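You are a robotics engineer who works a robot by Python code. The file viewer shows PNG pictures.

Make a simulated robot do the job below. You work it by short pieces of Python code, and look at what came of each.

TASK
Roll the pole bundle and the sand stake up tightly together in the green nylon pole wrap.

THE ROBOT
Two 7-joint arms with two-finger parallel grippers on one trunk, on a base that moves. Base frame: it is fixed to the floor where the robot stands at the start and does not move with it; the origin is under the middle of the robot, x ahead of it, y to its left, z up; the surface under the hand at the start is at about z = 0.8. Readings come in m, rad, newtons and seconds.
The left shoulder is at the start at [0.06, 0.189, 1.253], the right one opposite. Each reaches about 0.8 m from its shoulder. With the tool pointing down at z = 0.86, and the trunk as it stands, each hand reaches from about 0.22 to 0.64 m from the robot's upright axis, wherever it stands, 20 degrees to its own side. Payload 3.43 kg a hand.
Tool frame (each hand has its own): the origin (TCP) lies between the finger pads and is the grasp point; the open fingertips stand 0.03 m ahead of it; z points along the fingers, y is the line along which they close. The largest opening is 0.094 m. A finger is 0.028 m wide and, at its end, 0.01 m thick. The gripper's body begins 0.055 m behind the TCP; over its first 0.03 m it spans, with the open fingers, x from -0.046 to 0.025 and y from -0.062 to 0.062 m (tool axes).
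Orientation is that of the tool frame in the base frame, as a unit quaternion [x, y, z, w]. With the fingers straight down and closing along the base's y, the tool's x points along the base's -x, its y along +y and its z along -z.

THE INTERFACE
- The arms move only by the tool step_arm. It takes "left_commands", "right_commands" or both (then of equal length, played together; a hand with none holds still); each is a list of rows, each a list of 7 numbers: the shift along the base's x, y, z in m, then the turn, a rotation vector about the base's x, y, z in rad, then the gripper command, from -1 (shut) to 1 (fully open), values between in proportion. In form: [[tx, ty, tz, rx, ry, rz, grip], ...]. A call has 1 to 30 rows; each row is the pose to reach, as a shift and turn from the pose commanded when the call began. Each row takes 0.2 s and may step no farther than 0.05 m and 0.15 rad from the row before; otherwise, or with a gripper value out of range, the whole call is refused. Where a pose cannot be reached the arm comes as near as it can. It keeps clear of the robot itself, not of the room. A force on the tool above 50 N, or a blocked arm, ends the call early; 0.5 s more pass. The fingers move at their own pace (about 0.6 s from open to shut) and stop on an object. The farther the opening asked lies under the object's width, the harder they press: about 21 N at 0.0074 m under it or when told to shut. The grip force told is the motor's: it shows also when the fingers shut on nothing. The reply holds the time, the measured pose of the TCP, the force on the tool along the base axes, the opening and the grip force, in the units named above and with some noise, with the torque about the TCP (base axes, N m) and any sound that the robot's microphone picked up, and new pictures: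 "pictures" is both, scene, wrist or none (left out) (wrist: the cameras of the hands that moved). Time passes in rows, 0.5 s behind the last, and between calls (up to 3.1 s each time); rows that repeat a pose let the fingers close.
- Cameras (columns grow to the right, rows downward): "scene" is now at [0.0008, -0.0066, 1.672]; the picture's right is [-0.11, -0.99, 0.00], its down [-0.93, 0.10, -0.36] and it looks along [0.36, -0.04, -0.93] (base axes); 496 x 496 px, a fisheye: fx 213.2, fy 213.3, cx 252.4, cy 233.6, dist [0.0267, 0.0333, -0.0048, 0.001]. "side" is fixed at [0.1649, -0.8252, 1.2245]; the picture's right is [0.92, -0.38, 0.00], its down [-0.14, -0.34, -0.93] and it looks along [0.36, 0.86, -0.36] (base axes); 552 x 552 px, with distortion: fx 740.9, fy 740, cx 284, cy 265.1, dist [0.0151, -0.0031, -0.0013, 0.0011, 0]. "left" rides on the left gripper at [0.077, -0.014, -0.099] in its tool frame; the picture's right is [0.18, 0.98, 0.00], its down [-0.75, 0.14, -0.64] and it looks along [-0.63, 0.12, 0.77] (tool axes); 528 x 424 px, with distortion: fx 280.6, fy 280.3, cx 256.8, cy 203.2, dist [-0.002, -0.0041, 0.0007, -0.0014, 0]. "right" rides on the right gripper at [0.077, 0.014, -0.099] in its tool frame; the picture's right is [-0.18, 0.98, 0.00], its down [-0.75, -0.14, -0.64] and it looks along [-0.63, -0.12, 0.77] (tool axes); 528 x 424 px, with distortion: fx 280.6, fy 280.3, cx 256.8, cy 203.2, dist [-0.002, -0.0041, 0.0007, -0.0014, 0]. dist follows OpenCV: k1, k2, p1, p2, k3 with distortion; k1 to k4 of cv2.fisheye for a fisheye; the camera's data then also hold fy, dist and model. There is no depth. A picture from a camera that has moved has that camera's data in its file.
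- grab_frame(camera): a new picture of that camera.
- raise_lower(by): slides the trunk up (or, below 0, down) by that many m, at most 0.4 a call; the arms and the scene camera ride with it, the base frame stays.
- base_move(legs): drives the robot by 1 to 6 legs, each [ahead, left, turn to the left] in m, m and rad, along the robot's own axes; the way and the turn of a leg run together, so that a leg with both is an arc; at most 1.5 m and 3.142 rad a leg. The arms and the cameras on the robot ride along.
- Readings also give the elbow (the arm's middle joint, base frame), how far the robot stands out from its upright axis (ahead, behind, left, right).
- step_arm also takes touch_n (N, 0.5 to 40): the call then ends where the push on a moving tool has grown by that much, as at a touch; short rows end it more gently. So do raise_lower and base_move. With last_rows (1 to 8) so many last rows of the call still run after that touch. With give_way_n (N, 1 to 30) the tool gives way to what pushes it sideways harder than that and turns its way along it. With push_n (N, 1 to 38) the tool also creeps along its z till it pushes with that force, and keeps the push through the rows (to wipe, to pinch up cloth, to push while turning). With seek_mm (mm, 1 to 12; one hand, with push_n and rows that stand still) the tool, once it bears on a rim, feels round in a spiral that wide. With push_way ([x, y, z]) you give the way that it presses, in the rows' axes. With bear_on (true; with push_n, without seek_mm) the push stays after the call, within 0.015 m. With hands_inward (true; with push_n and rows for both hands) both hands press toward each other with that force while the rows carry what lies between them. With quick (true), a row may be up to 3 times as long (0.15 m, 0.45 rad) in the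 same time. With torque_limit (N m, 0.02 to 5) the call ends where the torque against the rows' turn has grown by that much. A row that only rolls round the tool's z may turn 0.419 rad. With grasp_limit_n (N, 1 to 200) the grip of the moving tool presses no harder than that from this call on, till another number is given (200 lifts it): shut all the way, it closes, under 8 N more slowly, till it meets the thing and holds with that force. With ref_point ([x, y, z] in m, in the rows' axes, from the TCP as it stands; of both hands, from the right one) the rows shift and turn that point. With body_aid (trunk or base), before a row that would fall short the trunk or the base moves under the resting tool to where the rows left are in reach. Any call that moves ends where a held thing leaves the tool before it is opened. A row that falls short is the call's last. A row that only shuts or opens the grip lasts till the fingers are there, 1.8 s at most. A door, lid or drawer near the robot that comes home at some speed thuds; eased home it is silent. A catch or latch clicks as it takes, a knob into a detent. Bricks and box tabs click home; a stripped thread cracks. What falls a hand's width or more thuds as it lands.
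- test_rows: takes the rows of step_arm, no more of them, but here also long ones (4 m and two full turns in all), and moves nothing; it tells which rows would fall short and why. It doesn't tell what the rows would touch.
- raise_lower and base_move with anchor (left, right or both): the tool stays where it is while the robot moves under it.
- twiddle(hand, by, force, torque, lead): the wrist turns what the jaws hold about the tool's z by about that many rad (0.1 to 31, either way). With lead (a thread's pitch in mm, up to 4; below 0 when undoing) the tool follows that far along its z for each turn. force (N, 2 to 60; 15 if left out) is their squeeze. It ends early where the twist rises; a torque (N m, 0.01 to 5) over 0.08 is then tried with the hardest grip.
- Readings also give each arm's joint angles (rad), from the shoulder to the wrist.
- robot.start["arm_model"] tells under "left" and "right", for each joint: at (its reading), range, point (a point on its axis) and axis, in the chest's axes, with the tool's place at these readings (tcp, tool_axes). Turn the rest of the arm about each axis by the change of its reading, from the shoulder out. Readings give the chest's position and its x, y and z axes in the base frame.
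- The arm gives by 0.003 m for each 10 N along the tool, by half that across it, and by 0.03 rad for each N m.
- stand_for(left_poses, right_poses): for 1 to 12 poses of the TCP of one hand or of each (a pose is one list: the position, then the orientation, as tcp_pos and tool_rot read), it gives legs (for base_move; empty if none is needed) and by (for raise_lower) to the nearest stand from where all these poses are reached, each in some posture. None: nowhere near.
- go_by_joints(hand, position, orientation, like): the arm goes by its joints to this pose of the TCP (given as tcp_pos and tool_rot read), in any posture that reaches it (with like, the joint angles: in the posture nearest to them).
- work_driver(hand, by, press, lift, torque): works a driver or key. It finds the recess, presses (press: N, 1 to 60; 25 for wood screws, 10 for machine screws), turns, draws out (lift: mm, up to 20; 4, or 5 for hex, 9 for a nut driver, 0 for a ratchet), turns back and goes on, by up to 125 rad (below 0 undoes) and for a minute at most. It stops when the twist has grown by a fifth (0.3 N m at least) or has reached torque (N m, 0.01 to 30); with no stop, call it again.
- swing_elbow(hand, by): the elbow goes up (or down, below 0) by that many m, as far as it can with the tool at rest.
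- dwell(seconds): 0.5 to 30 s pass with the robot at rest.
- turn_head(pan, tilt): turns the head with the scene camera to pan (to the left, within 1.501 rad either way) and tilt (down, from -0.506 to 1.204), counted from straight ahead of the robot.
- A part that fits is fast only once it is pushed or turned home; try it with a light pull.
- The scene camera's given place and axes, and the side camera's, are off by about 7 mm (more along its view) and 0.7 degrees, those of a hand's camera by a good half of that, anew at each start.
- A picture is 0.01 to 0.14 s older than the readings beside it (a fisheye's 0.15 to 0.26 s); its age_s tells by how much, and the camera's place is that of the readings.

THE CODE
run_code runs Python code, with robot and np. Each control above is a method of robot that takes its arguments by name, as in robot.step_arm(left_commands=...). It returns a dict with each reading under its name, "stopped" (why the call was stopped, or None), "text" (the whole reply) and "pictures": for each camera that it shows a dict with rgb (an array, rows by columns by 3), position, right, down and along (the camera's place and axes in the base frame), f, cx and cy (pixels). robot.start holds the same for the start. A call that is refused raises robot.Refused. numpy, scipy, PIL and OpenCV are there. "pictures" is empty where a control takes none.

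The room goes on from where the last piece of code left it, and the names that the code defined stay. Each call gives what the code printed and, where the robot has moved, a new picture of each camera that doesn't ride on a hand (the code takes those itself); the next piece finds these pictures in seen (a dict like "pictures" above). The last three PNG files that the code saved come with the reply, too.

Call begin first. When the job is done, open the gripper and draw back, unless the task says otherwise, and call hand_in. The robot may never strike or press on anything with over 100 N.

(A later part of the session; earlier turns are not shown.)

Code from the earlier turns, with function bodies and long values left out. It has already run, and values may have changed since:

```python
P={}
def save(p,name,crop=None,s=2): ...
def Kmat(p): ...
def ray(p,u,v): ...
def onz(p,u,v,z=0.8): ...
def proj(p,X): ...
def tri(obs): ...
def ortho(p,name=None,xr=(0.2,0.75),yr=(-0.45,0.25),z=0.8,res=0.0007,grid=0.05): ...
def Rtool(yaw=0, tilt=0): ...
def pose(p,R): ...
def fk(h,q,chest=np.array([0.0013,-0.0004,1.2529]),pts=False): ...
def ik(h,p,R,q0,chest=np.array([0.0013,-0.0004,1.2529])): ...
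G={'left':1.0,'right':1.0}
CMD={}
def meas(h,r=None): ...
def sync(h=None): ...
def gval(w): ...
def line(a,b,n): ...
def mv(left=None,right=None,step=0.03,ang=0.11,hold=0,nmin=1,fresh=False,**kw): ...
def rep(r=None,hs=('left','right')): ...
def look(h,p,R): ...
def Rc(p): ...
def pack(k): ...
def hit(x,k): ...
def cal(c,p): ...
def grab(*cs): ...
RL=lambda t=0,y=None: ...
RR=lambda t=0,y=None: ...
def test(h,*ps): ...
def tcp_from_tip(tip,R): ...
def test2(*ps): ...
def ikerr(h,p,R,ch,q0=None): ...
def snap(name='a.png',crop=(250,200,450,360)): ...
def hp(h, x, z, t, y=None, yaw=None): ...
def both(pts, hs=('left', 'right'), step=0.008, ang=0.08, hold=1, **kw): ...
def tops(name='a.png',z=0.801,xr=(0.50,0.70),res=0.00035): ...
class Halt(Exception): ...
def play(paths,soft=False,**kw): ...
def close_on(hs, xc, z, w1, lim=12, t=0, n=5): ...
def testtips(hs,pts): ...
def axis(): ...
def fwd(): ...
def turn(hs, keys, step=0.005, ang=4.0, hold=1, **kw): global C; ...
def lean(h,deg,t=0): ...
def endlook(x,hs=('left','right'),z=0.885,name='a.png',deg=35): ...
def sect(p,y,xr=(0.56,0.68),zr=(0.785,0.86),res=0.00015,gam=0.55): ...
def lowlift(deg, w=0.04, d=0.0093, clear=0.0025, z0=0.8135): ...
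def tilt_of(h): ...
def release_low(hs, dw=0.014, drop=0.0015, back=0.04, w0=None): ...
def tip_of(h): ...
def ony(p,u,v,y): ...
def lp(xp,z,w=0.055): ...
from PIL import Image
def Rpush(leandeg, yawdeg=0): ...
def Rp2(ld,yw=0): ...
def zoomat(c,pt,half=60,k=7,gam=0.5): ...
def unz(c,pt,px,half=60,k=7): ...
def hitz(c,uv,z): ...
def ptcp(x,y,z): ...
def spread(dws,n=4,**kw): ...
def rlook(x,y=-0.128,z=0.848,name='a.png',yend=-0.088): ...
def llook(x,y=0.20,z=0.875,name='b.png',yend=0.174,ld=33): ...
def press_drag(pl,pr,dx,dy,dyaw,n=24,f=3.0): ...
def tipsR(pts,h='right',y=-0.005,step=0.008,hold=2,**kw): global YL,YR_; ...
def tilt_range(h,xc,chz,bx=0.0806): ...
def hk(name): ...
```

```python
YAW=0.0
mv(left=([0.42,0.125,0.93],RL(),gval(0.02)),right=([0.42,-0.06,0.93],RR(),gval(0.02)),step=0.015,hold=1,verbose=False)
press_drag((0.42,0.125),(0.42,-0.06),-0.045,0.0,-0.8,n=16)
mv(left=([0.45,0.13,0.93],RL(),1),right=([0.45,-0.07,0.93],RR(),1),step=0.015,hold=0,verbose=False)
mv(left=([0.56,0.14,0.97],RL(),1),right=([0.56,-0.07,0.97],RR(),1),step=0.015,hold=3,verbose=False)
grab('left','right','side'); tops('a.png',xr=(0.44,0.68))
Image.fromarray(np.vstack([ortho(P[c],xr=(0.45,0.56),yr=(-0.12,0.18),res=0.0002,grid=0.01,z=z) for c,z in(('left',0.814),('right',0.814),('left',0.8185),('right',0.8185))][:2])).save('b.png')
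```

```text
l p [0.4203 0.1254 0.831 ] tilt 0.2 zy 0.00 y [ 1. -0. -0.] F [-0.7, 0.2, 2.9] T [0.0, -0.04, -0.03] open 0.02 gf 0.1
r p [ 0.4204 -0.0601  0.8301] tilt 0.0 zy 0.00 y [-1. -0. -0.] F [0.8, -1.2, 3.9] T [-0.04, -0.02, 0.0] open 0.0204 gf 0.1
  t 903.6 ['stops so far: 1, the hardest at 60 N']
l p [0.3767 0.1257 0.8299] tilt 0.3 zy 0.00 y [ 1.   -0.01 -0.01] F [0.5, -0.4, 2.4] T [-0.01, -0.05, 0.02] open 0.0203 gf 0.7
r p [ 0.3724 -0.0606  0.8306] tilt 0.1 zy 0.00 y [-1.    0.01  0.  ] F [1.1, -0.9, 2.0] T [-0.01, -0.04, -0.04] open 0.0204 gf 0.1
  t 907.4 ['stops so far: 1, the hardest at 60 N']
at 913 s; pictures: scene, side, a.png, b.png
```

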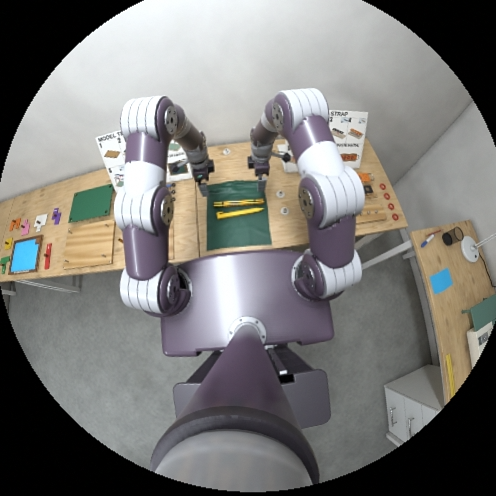

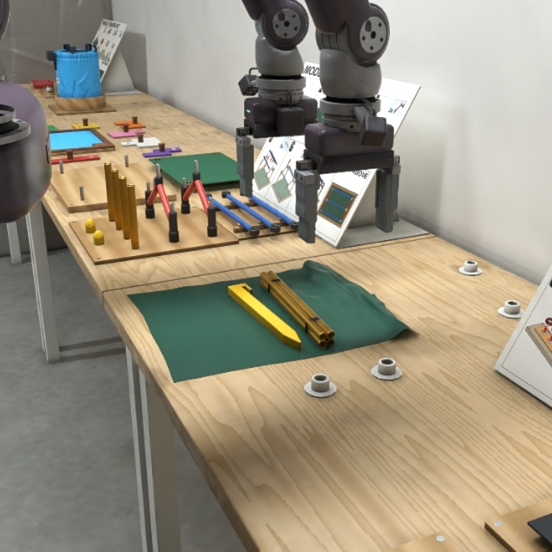

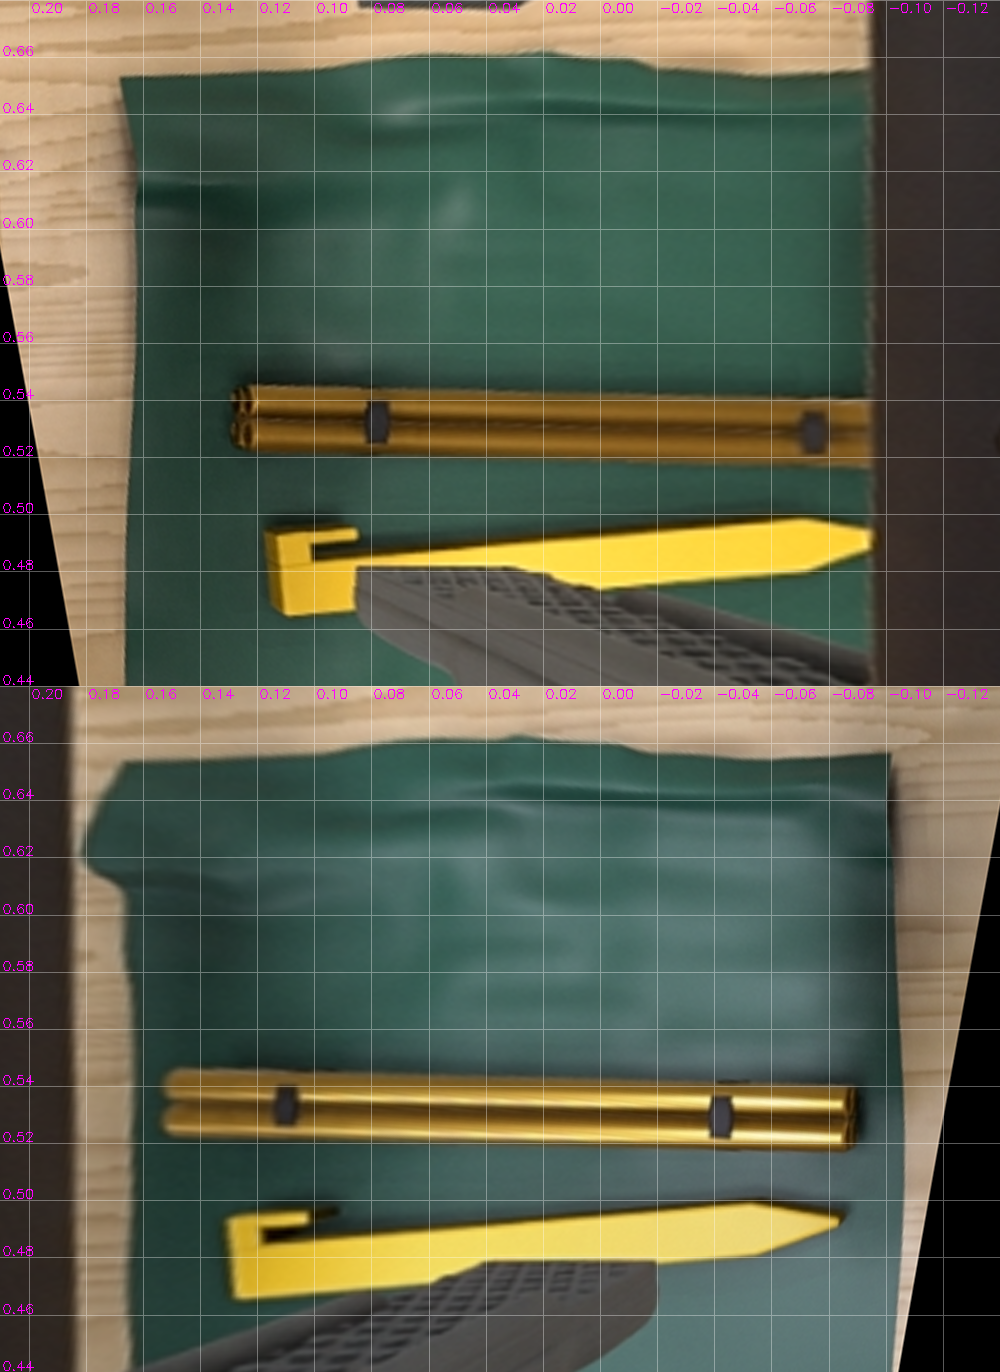

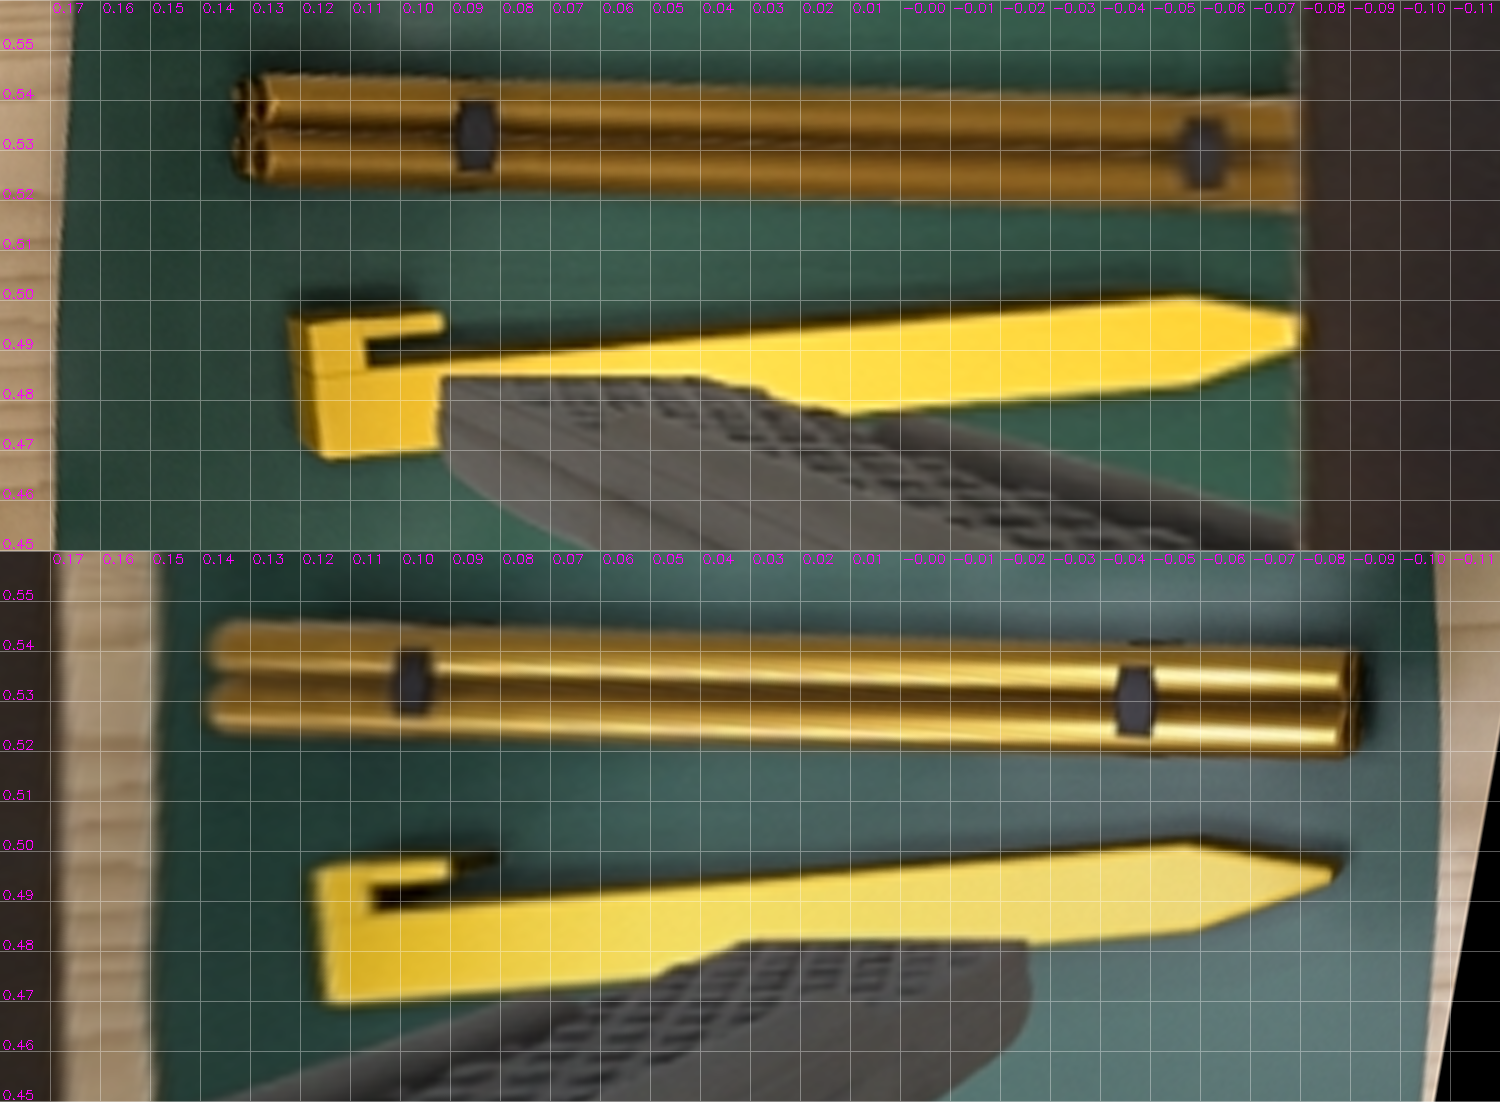

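```python
mv(left=([0.50,0.17,0.97],RL(),1),right=([0.532,0.0205,0.89],RR(0,-1.3),gval(0.036)),step=0.015,hold=1,verbose=False)
mv(right=([0.532,0.0205,0.836],None,None),step=0.008,hold=3)
play({'right':[(CMD['right'][0],CMD['right'][1],gval(w)) for w in (0.031,0.027,0.027,0.023,0.019,0.019,0.019,0.019)]},grasp_limit_n=14)
mv(right=([0.532,0.0205,0.865],None,None),step=0.005,hold=1)
mv(right=([0.644,0.030,0.865],RR(0,0),None),step=0.008,hold=2,verbose=False)
mv(right=([0.644,0.030,0.842],None,None),step=0.004,hold=1,verbose=False)
mv(right=([0.644,0.030,0.833],None,None),step=0.0012,hold=0,touch_n=5); sync('right')
snap('a.png',crop=(260,220,460,370))
```

```text
r p [0.5332 0.0199 0.8356] tilt -0.1 zy 0.00 y [-1.    0.03 -0.  ] F [-0.2, 1.1, 0.5] T [0.01, 0.01, 0.01] open 0.036 gf 0.1
  t 917.2 ['stops so far: 1, the hardest at 60 N']
r p [0.5336 0.0199 0.8359] tilt -0.2 zy -0.00 y [-1.    0.03 -0.  ] F [-0.2, -0.3, -0.1] T [0.0, -0.02, 0.0] open 0.0232 gf 11.8
  t 919.2 ['stops so far: 1, the hardest at 60 N']
r p [0.5337 0.0213 0.8661] tilt -0.2 zy -0.00 y [-1.    0.03 -0.  ] F [0.1, 0.5, -1.3] T [0.01, -0.04, -0.02] open 0.0232 gf 12.3
  t 921.0 ['stops so far: 1, the hardest at 60 N']
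!! ended early/off 0.003
r p [0.6456 0.0302 0.8355] tilt -0.1 zy -0.00 y [-1.    0.01 -0.  ] F [0.6, -0.4, 1.3] T [0.08, -0.02, -0.03] open 0.0232 gf 11.5
  t 928.3 ['stops so far: 1, the hardest at 60 N', "stopped in row 8 (right hand): the force on the tool changed by as much as was asked; the commanded pose now lies on the row's line, as far along as the tool got"]
at 928 s; pictures: scene, side, a.png
```

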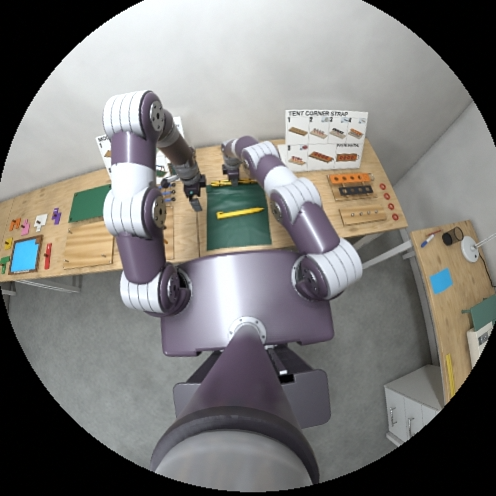

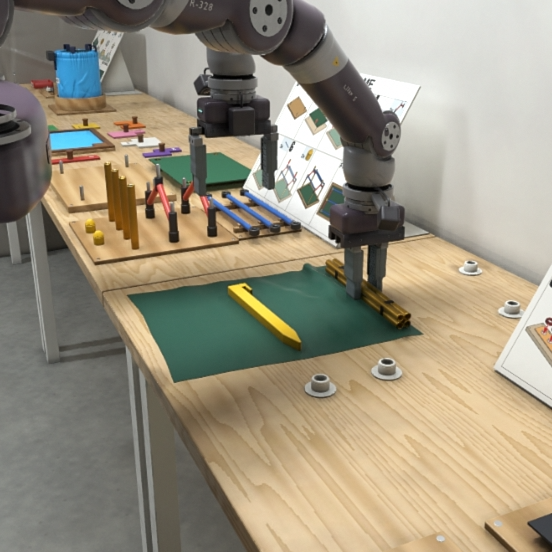

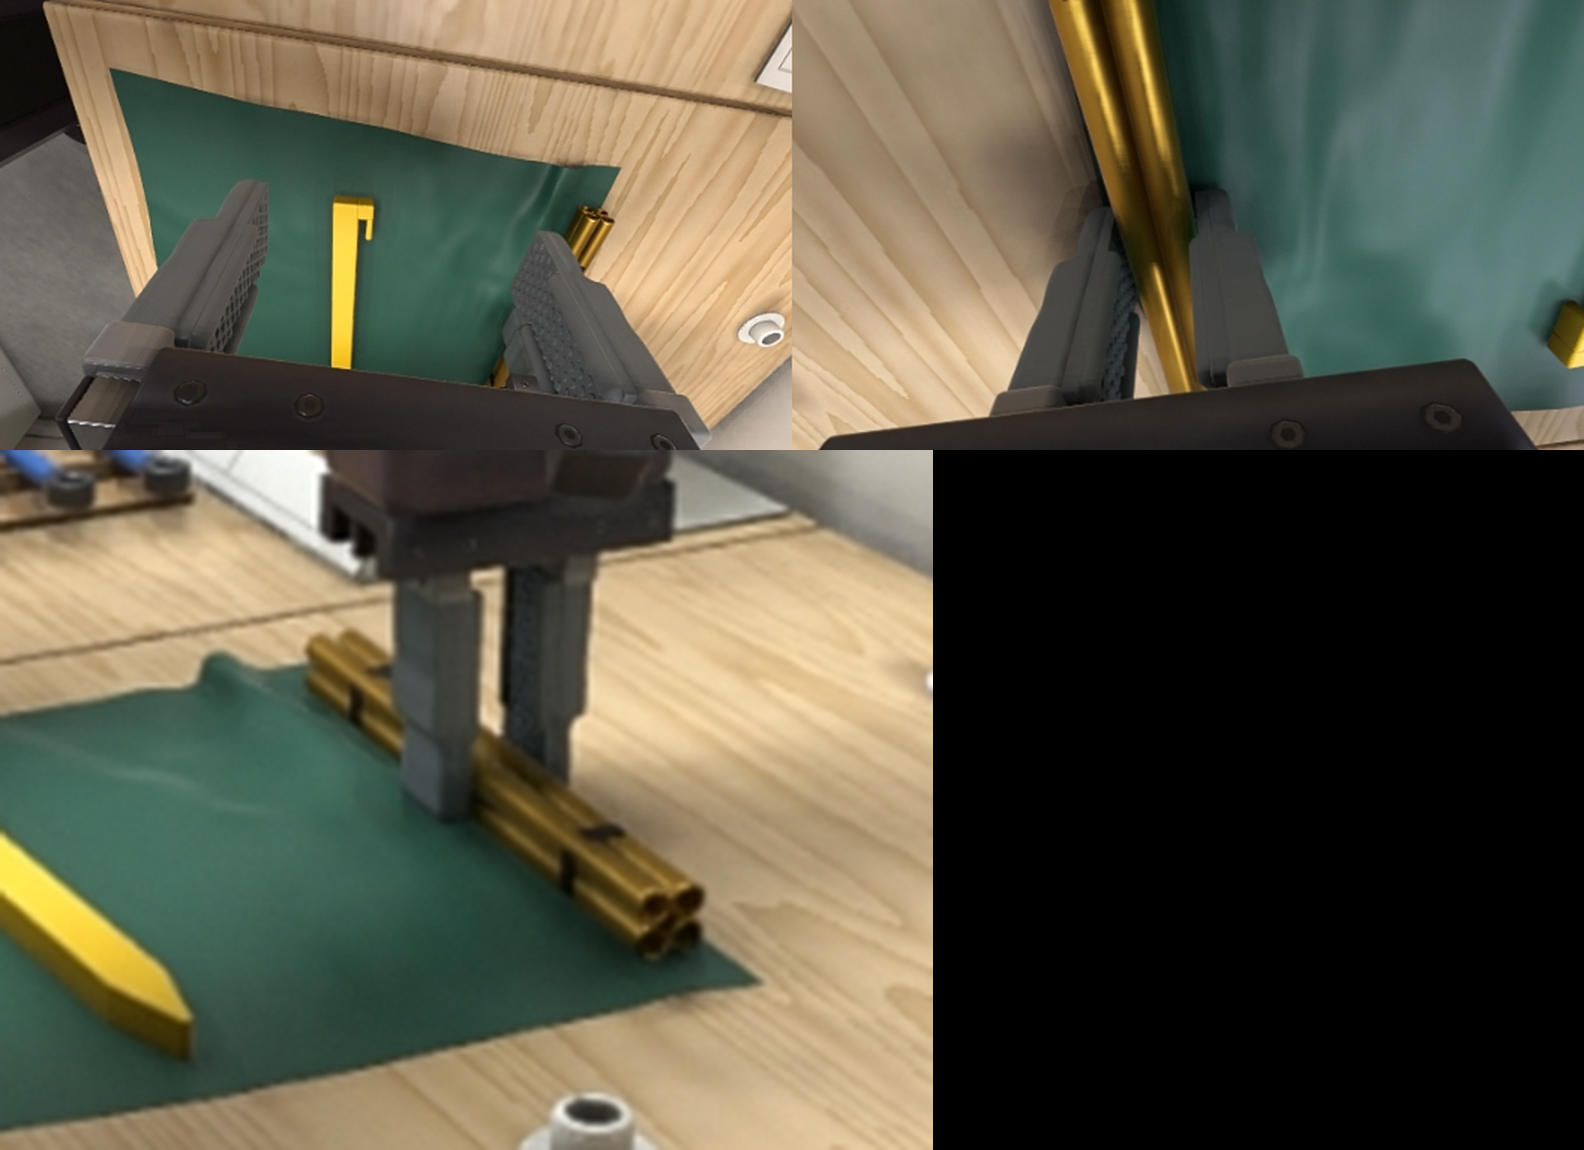

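```python
play({'right':[(CMD['right'][0],CMD['right'][1],gval(w)) for w in (0.025,0.025,0.029,0.033,0.037,0.037,0.037)]},verbose=False)
mv(right=(CMD['right'][0]+[0,0,0.06],None,None),step=0.008,verbose=False)
mv(left=([0.635,0.13,0.95],RL(),1),right=([0.655,-0.06,0.95],RR(),1),step=0.015,hold=3,verbose=False)
grab('left','right')
Image.fromarray(np.vstack([ortho(P[c],xr=(0.60,0.68),yr=(-0.12,0.18),res=0.0002,grid=0.01,z=z) for c,z in(('left',0.801),('right',0.801),('left',0.8185),('right',0.8185))])).save('a.png')
mv(left=([0.475,0.13,0.95],RL(),1),right=([0.50,-0.07,0.95],RR(),1),step=0.015,hold=3,verbose=False)
grab('left','right')
Image.fromarray(np.vstack([ortho(P[c],xr=(0.45,0.52),yr=(-0.12,0.18),res=0.0002,grid=0.01,z=z) for c,z in(('left',0.814),('right',0.814))])).save('b.png')
```

```text
at 938 s; pictures: scene, side, a.png, b.png
```

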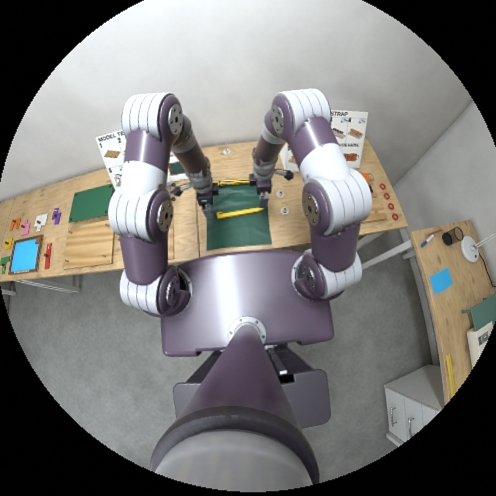

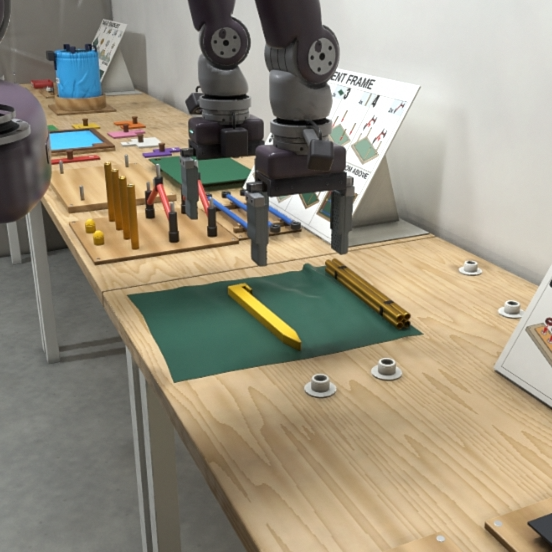

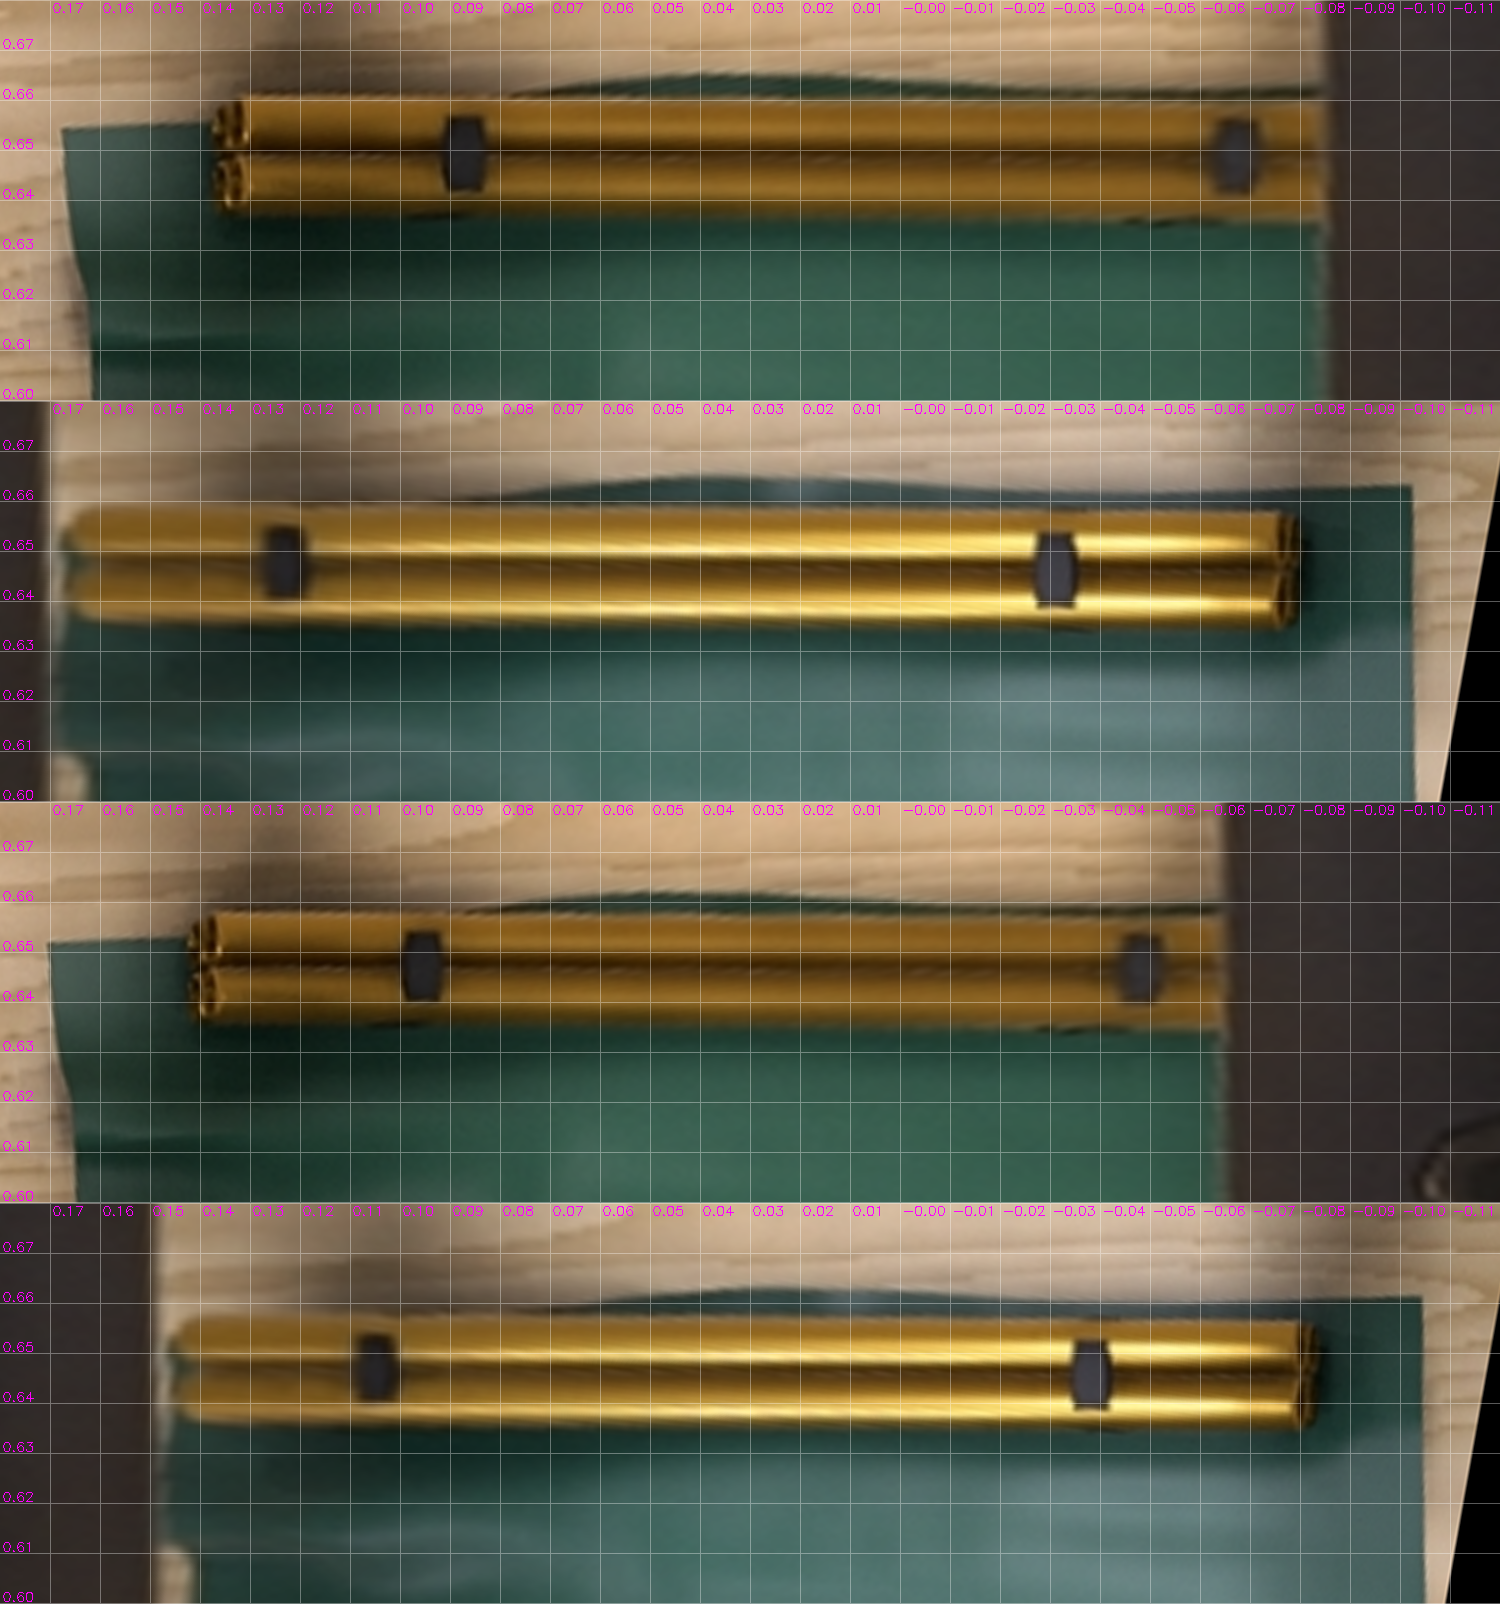

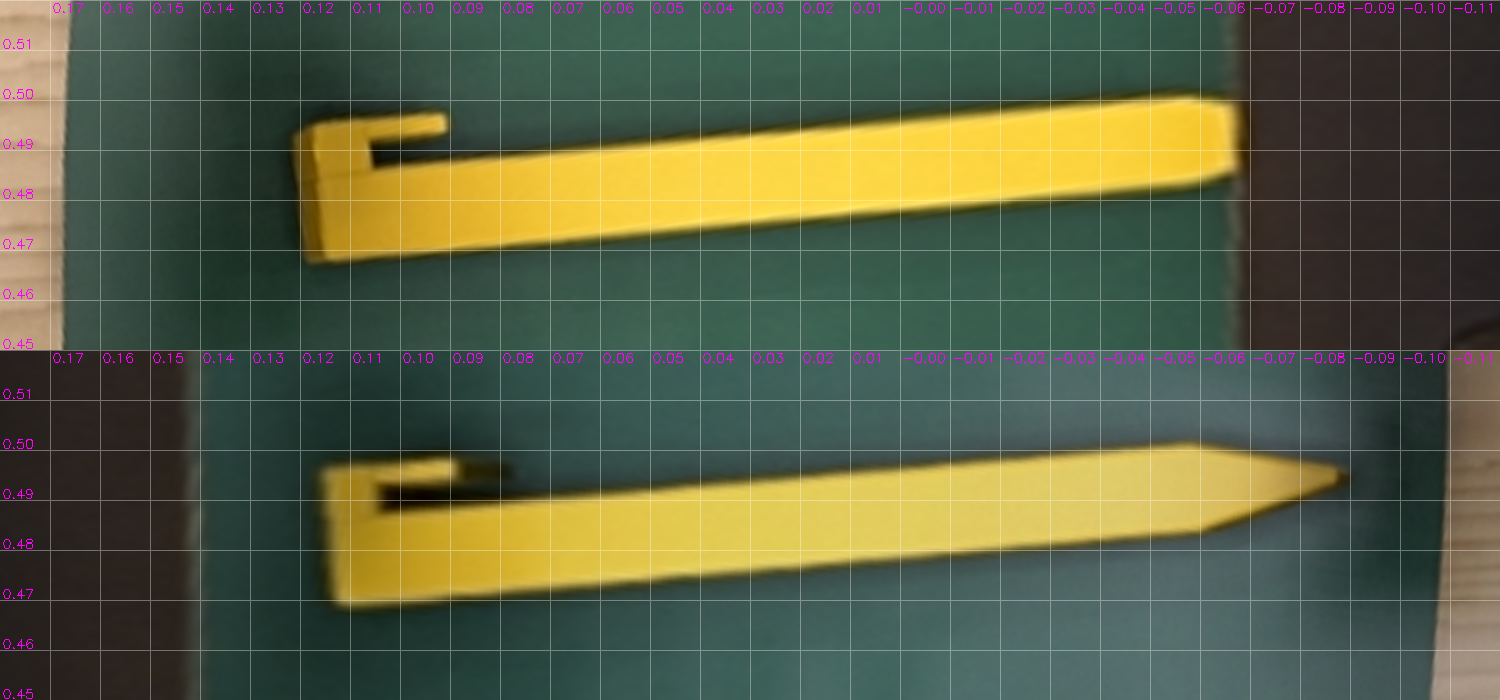

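```python
print(CMD, G)
tops('t0.png')
```

```text
{'left': (array([0.475, 0.13 , 0.95 ]), Rotation.from_matrix(array([[-0.,  1.,  0.],
                            [ 1.,  0.,  0.],
                            [ 0.,  0., -1.]]))), 'right': (array([ 0.5 , -0.07,  0.95]), Rotation.from_matrix(array([[-0., -1.,  0.],
                            [-1.,  0.,  0.],
                            [-0.,  0., -1.]])))} {'left': 1, 'right': 1}
at 938 s; pictures: t0.png
```

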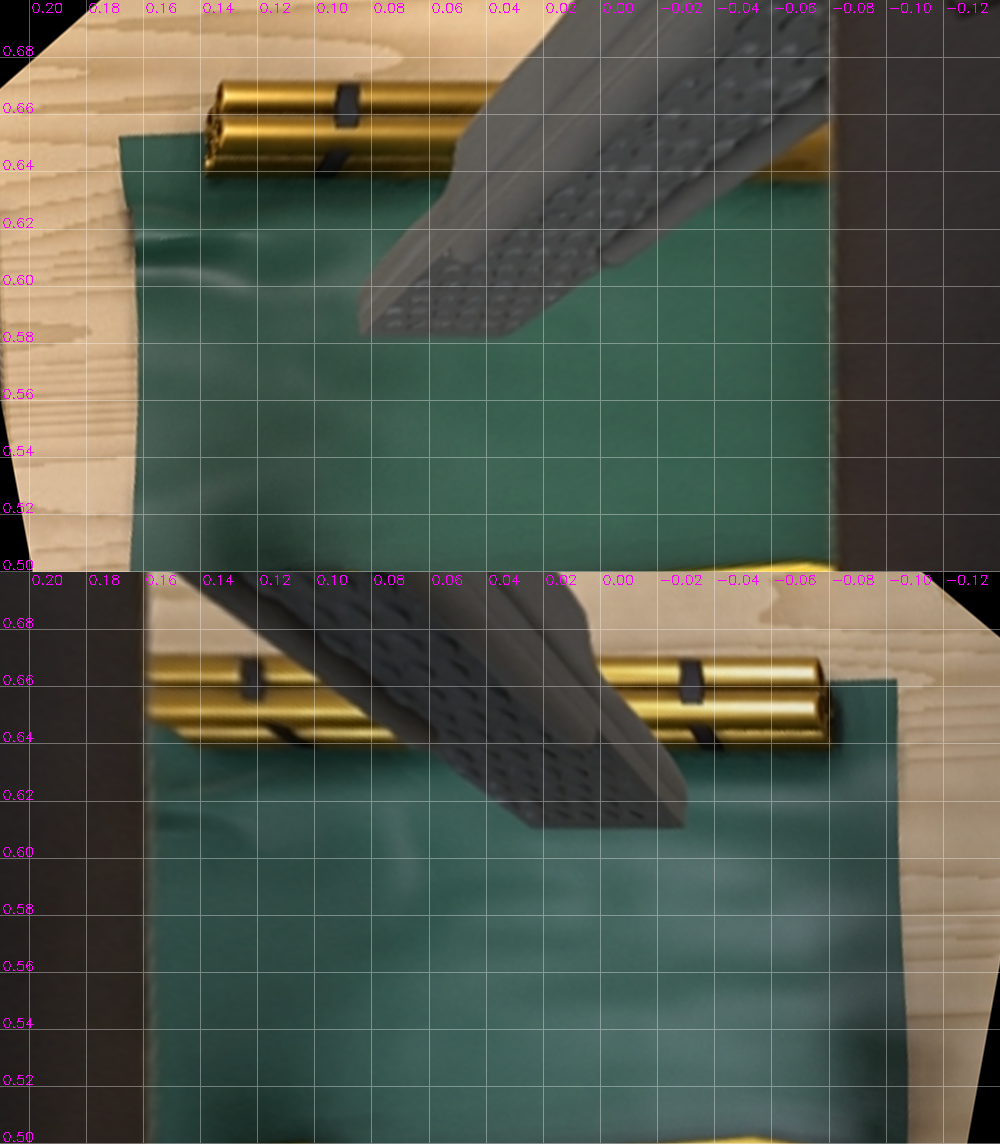

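```python
grab('scene','side')
from PIL import Image
Image.fromarray(P['scene']['rgb']).resize((992,992),Image.LANCZOS).save('sc.png')
Image.fromarray(P['side']['rgb']).resize((1104,1104),Image.LANCZOS).save('sd.png')
```

```text
at 938 s; pictures: sc.png, sd.png
```

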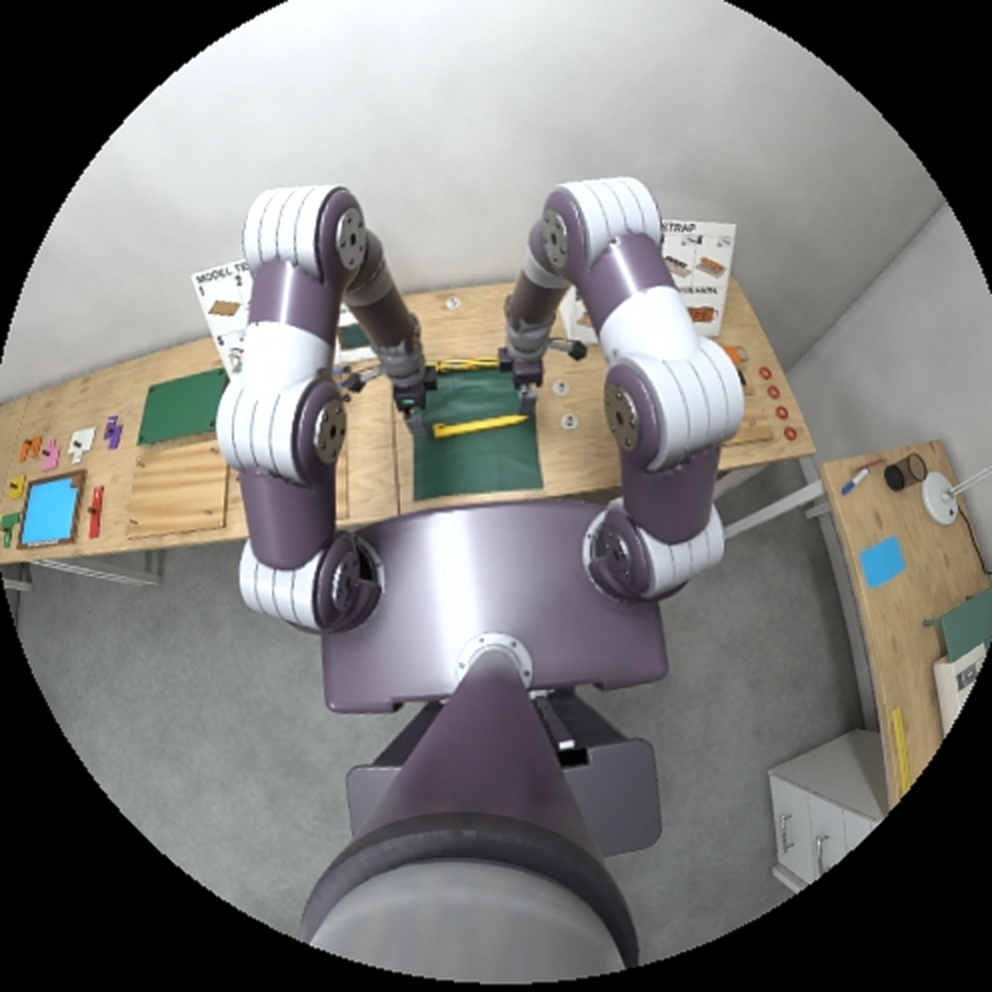

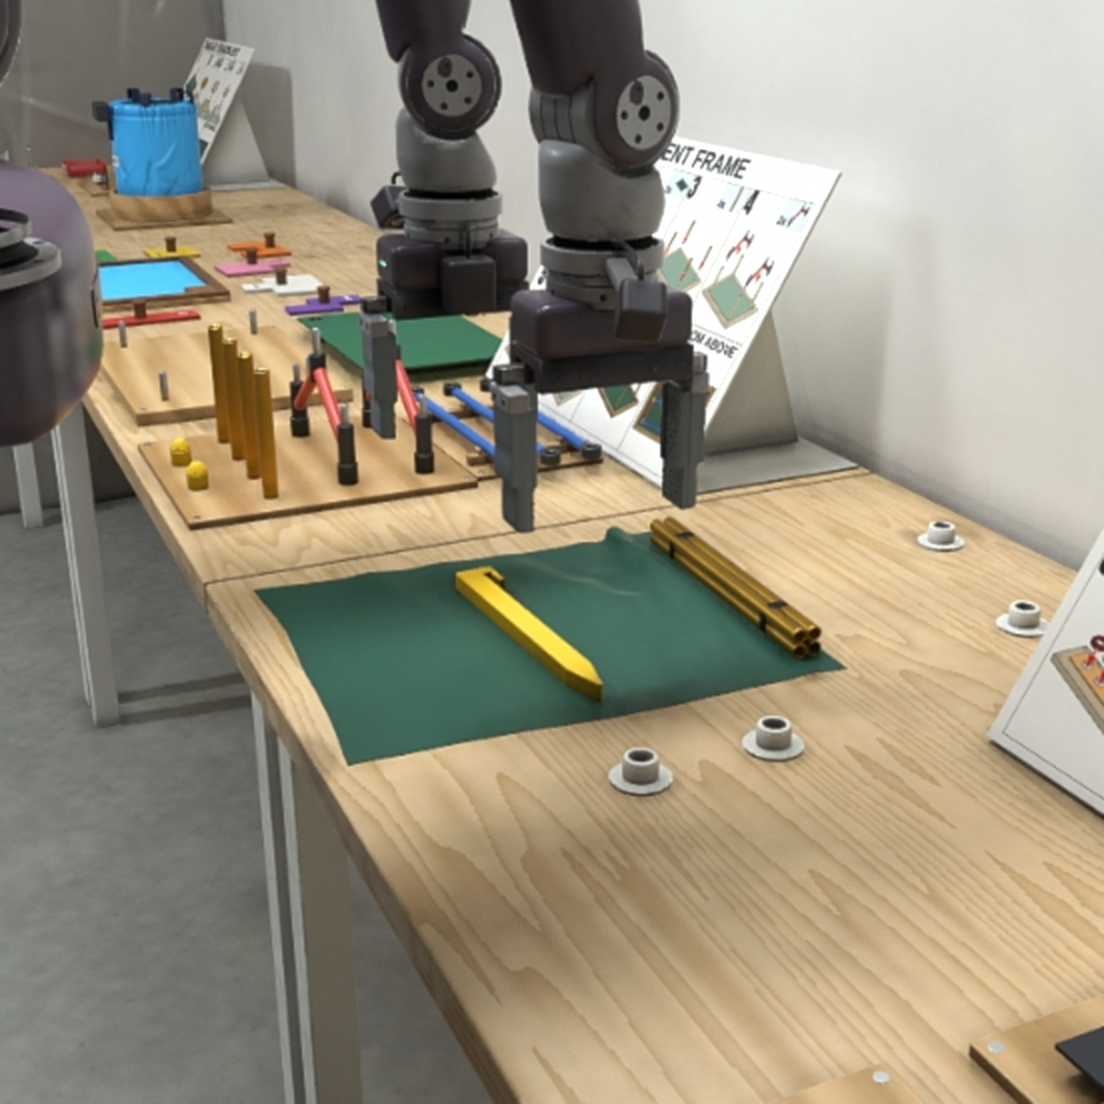

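```python
YAW=0
mv(left=([0.50,0.19,0.97],RL(),1),step=0.02,verbose=False)
mv(right=([0.4846,0.028,0.90],RR(0,4.9),gval(0.04)),step=0.02,verbose=False)
mv(right=([0.4846,0.028,0.862],RR(0,4.9),gval(0.04)),step=0.01,hold=3)
grab('right','left','side')
kw=dict(xr=(0.43,0.54),yr=(-0.12,0.16),res=0.0003,grid=0.01,z=0.814)
Image.fromarray(np.vstack([ortho(P['left'],**kw),ortho(P['right'],**kw)])).save('a.png')
Image.fromarray(P['right']['rgb']).resize((1056,848),Image.LANCZOS).save('b.png')
```

```text
r p [0.485  0.0261 0.8619] tilt 0.2 zy -0.00 y [-1.   -0.09  0.  ] F [0.4, 0.0, -0.2] T [-0.03, 0.01, 0.06] open 0.04 gf 0.0
  t 942.9 ['stops so far: 1, the hardest at 60 N']
at 943 s; pictures: scene, side, a.png, b.png
```

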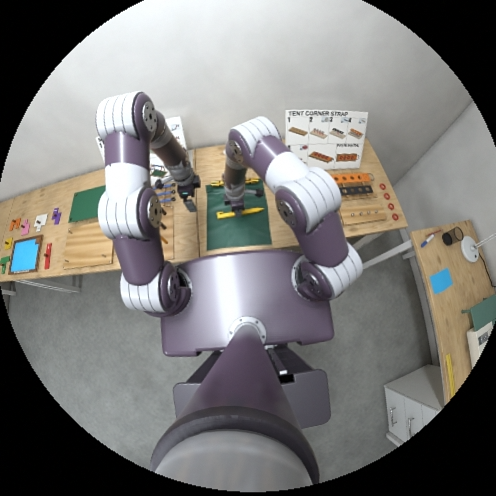

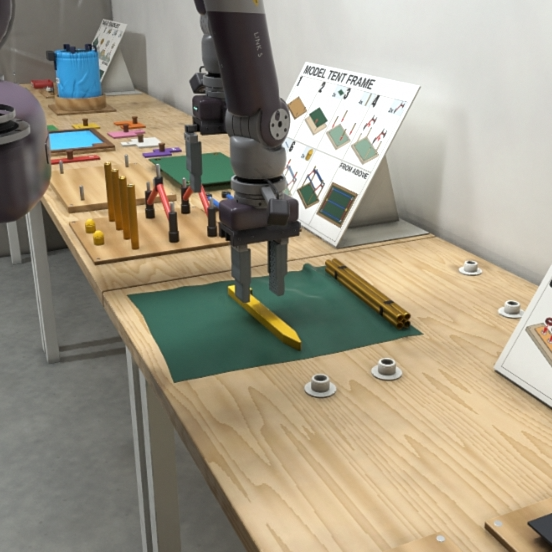

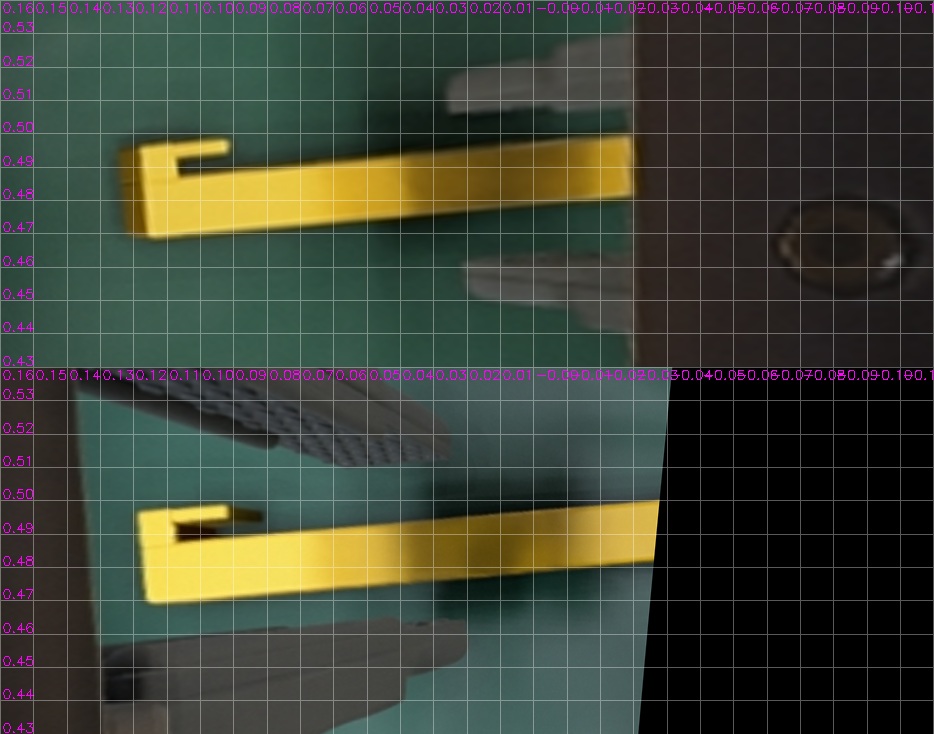

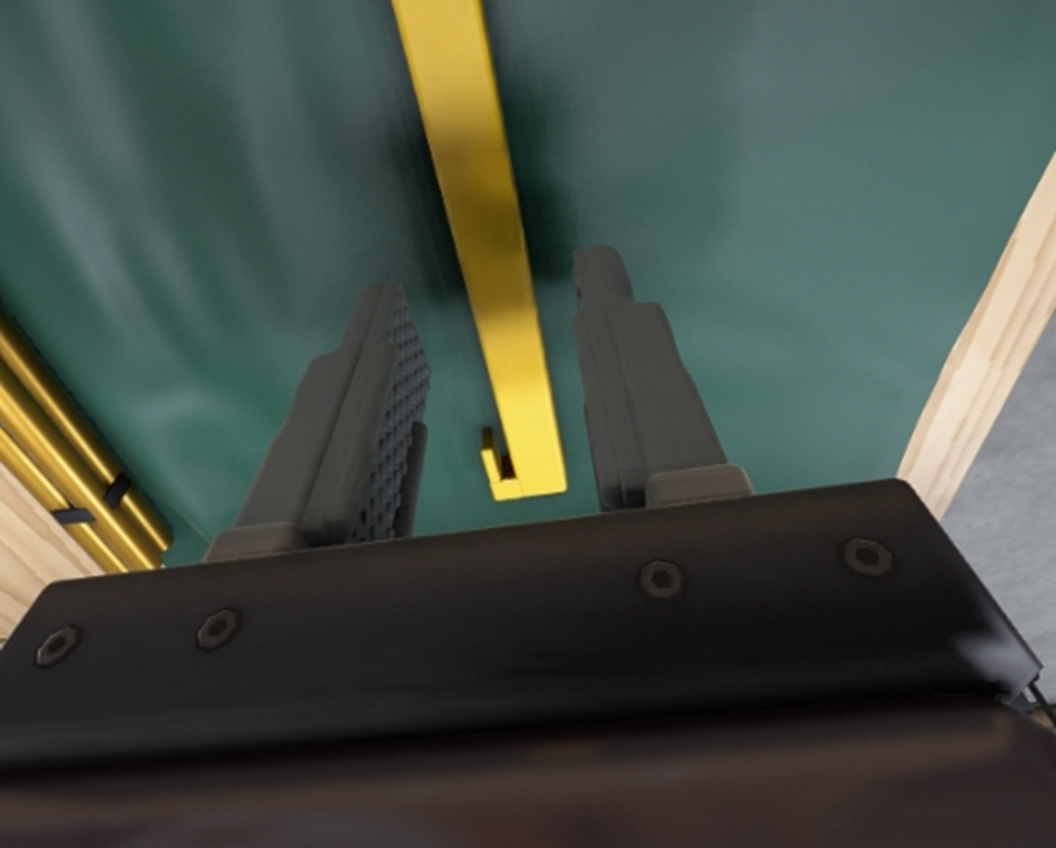

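```python
mv(right=([0.4846,0.028,0.90],RR(0,4.9),gval(0.04)),step=0.015,verbose=False)
mv(right=([0.494,-0.07,0.90],RR(0,4.9),gval(0.06)),step=0.015,hold=3)
grab('right','left')
kw=dict(xr=(0.45,0.53),yr=(-0.12,0.16),res=0.0003,grid=0.02)
Image.fromarray(np.vstack([ortho(P['left'],z=0.814,**kw),ortho(P['right'],z=0.814,**kw),ortho(P['right'],z=0.801,**kw)])).save('a.png')
```

```text
r p [ 0.4945 -0.0709  0.8985] tilt 0.1 zy 0.00 y [-1.   -0.09  0.  ] F [0.0, 0.3, 0.1] T [0.0, 0.0, 0.01] open 0.0598 gf 0.0
  t 946.1 ['stops so far: 1, the hardest at 60 N']
at 946 s; pictures: scene, side, a.png
```

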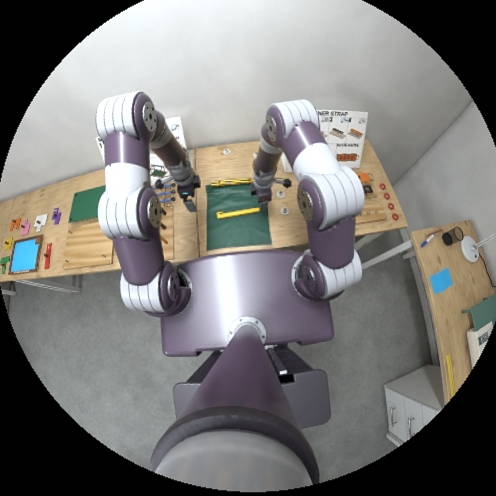

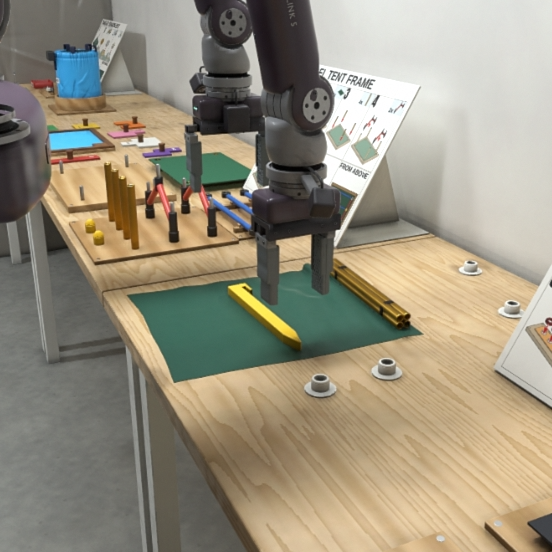

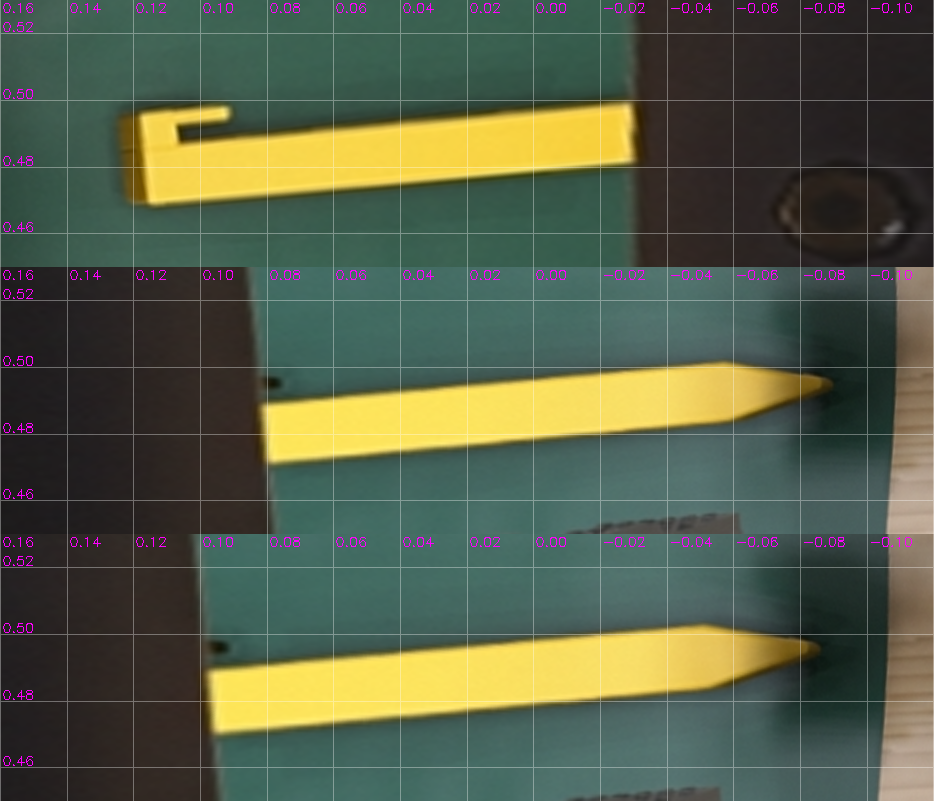

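```python
R5=RR(0,4.9)
mv(right=([0.4855,0.029,0.875],R5,gval(0.036)),step=0.015,hold=1,verbose=False)
mv(right=([0.4855,0.029,0.8355],R5,gval(0.036)),step=0.007,hold=2)
p=CMD['right'][0]
play({'right':[(p,R5,gval(w)) for w in (0.031,0.027,0.023,0.019)]+[(p,R5,-1)]*5},grasp_limit_n=12)
mv(right=(p+[0,0,0.05],R5,-1),step=0.007,hold=2)
snap('a.png',crop=(170,200,450,380))
```

```text
r p [0.485  0.0278 0.8355] tilt 0.1 zy -0.00 y [-1.   -0.09  0.  ] F [-1.0, 0.2, -0.5] T [0.01, 0.01, -0.04] open 0.0358 gf 0.1
  t 949.8 ['stops so far: 1, the hardest at 60 N']
r p [0.4848 0.0287 0.8348] tilt 0.0 zy 0.00 y [-1.   -0.09 -0.  ] F [-0.8, -0.6, 2.1] T [0.03, 0.02, 0.0] open 0.0173 gf 12.5
  t 952.2 ['stops so far: 1, the hardest at 60 N']
r p [0.4851 0.0286 0.8848] tilt 0.0 zy 0.00 y [-1.   -0.09 -0.  ] F [0.5, -0.3, -0.6] T [0.01, -0.01, -0.04] open 0.0173 gf 12.8
  t 954.3 ['stops so far: 1, the hardest at 60 N']
at 954 s; pictures: scene, side, a.png
```

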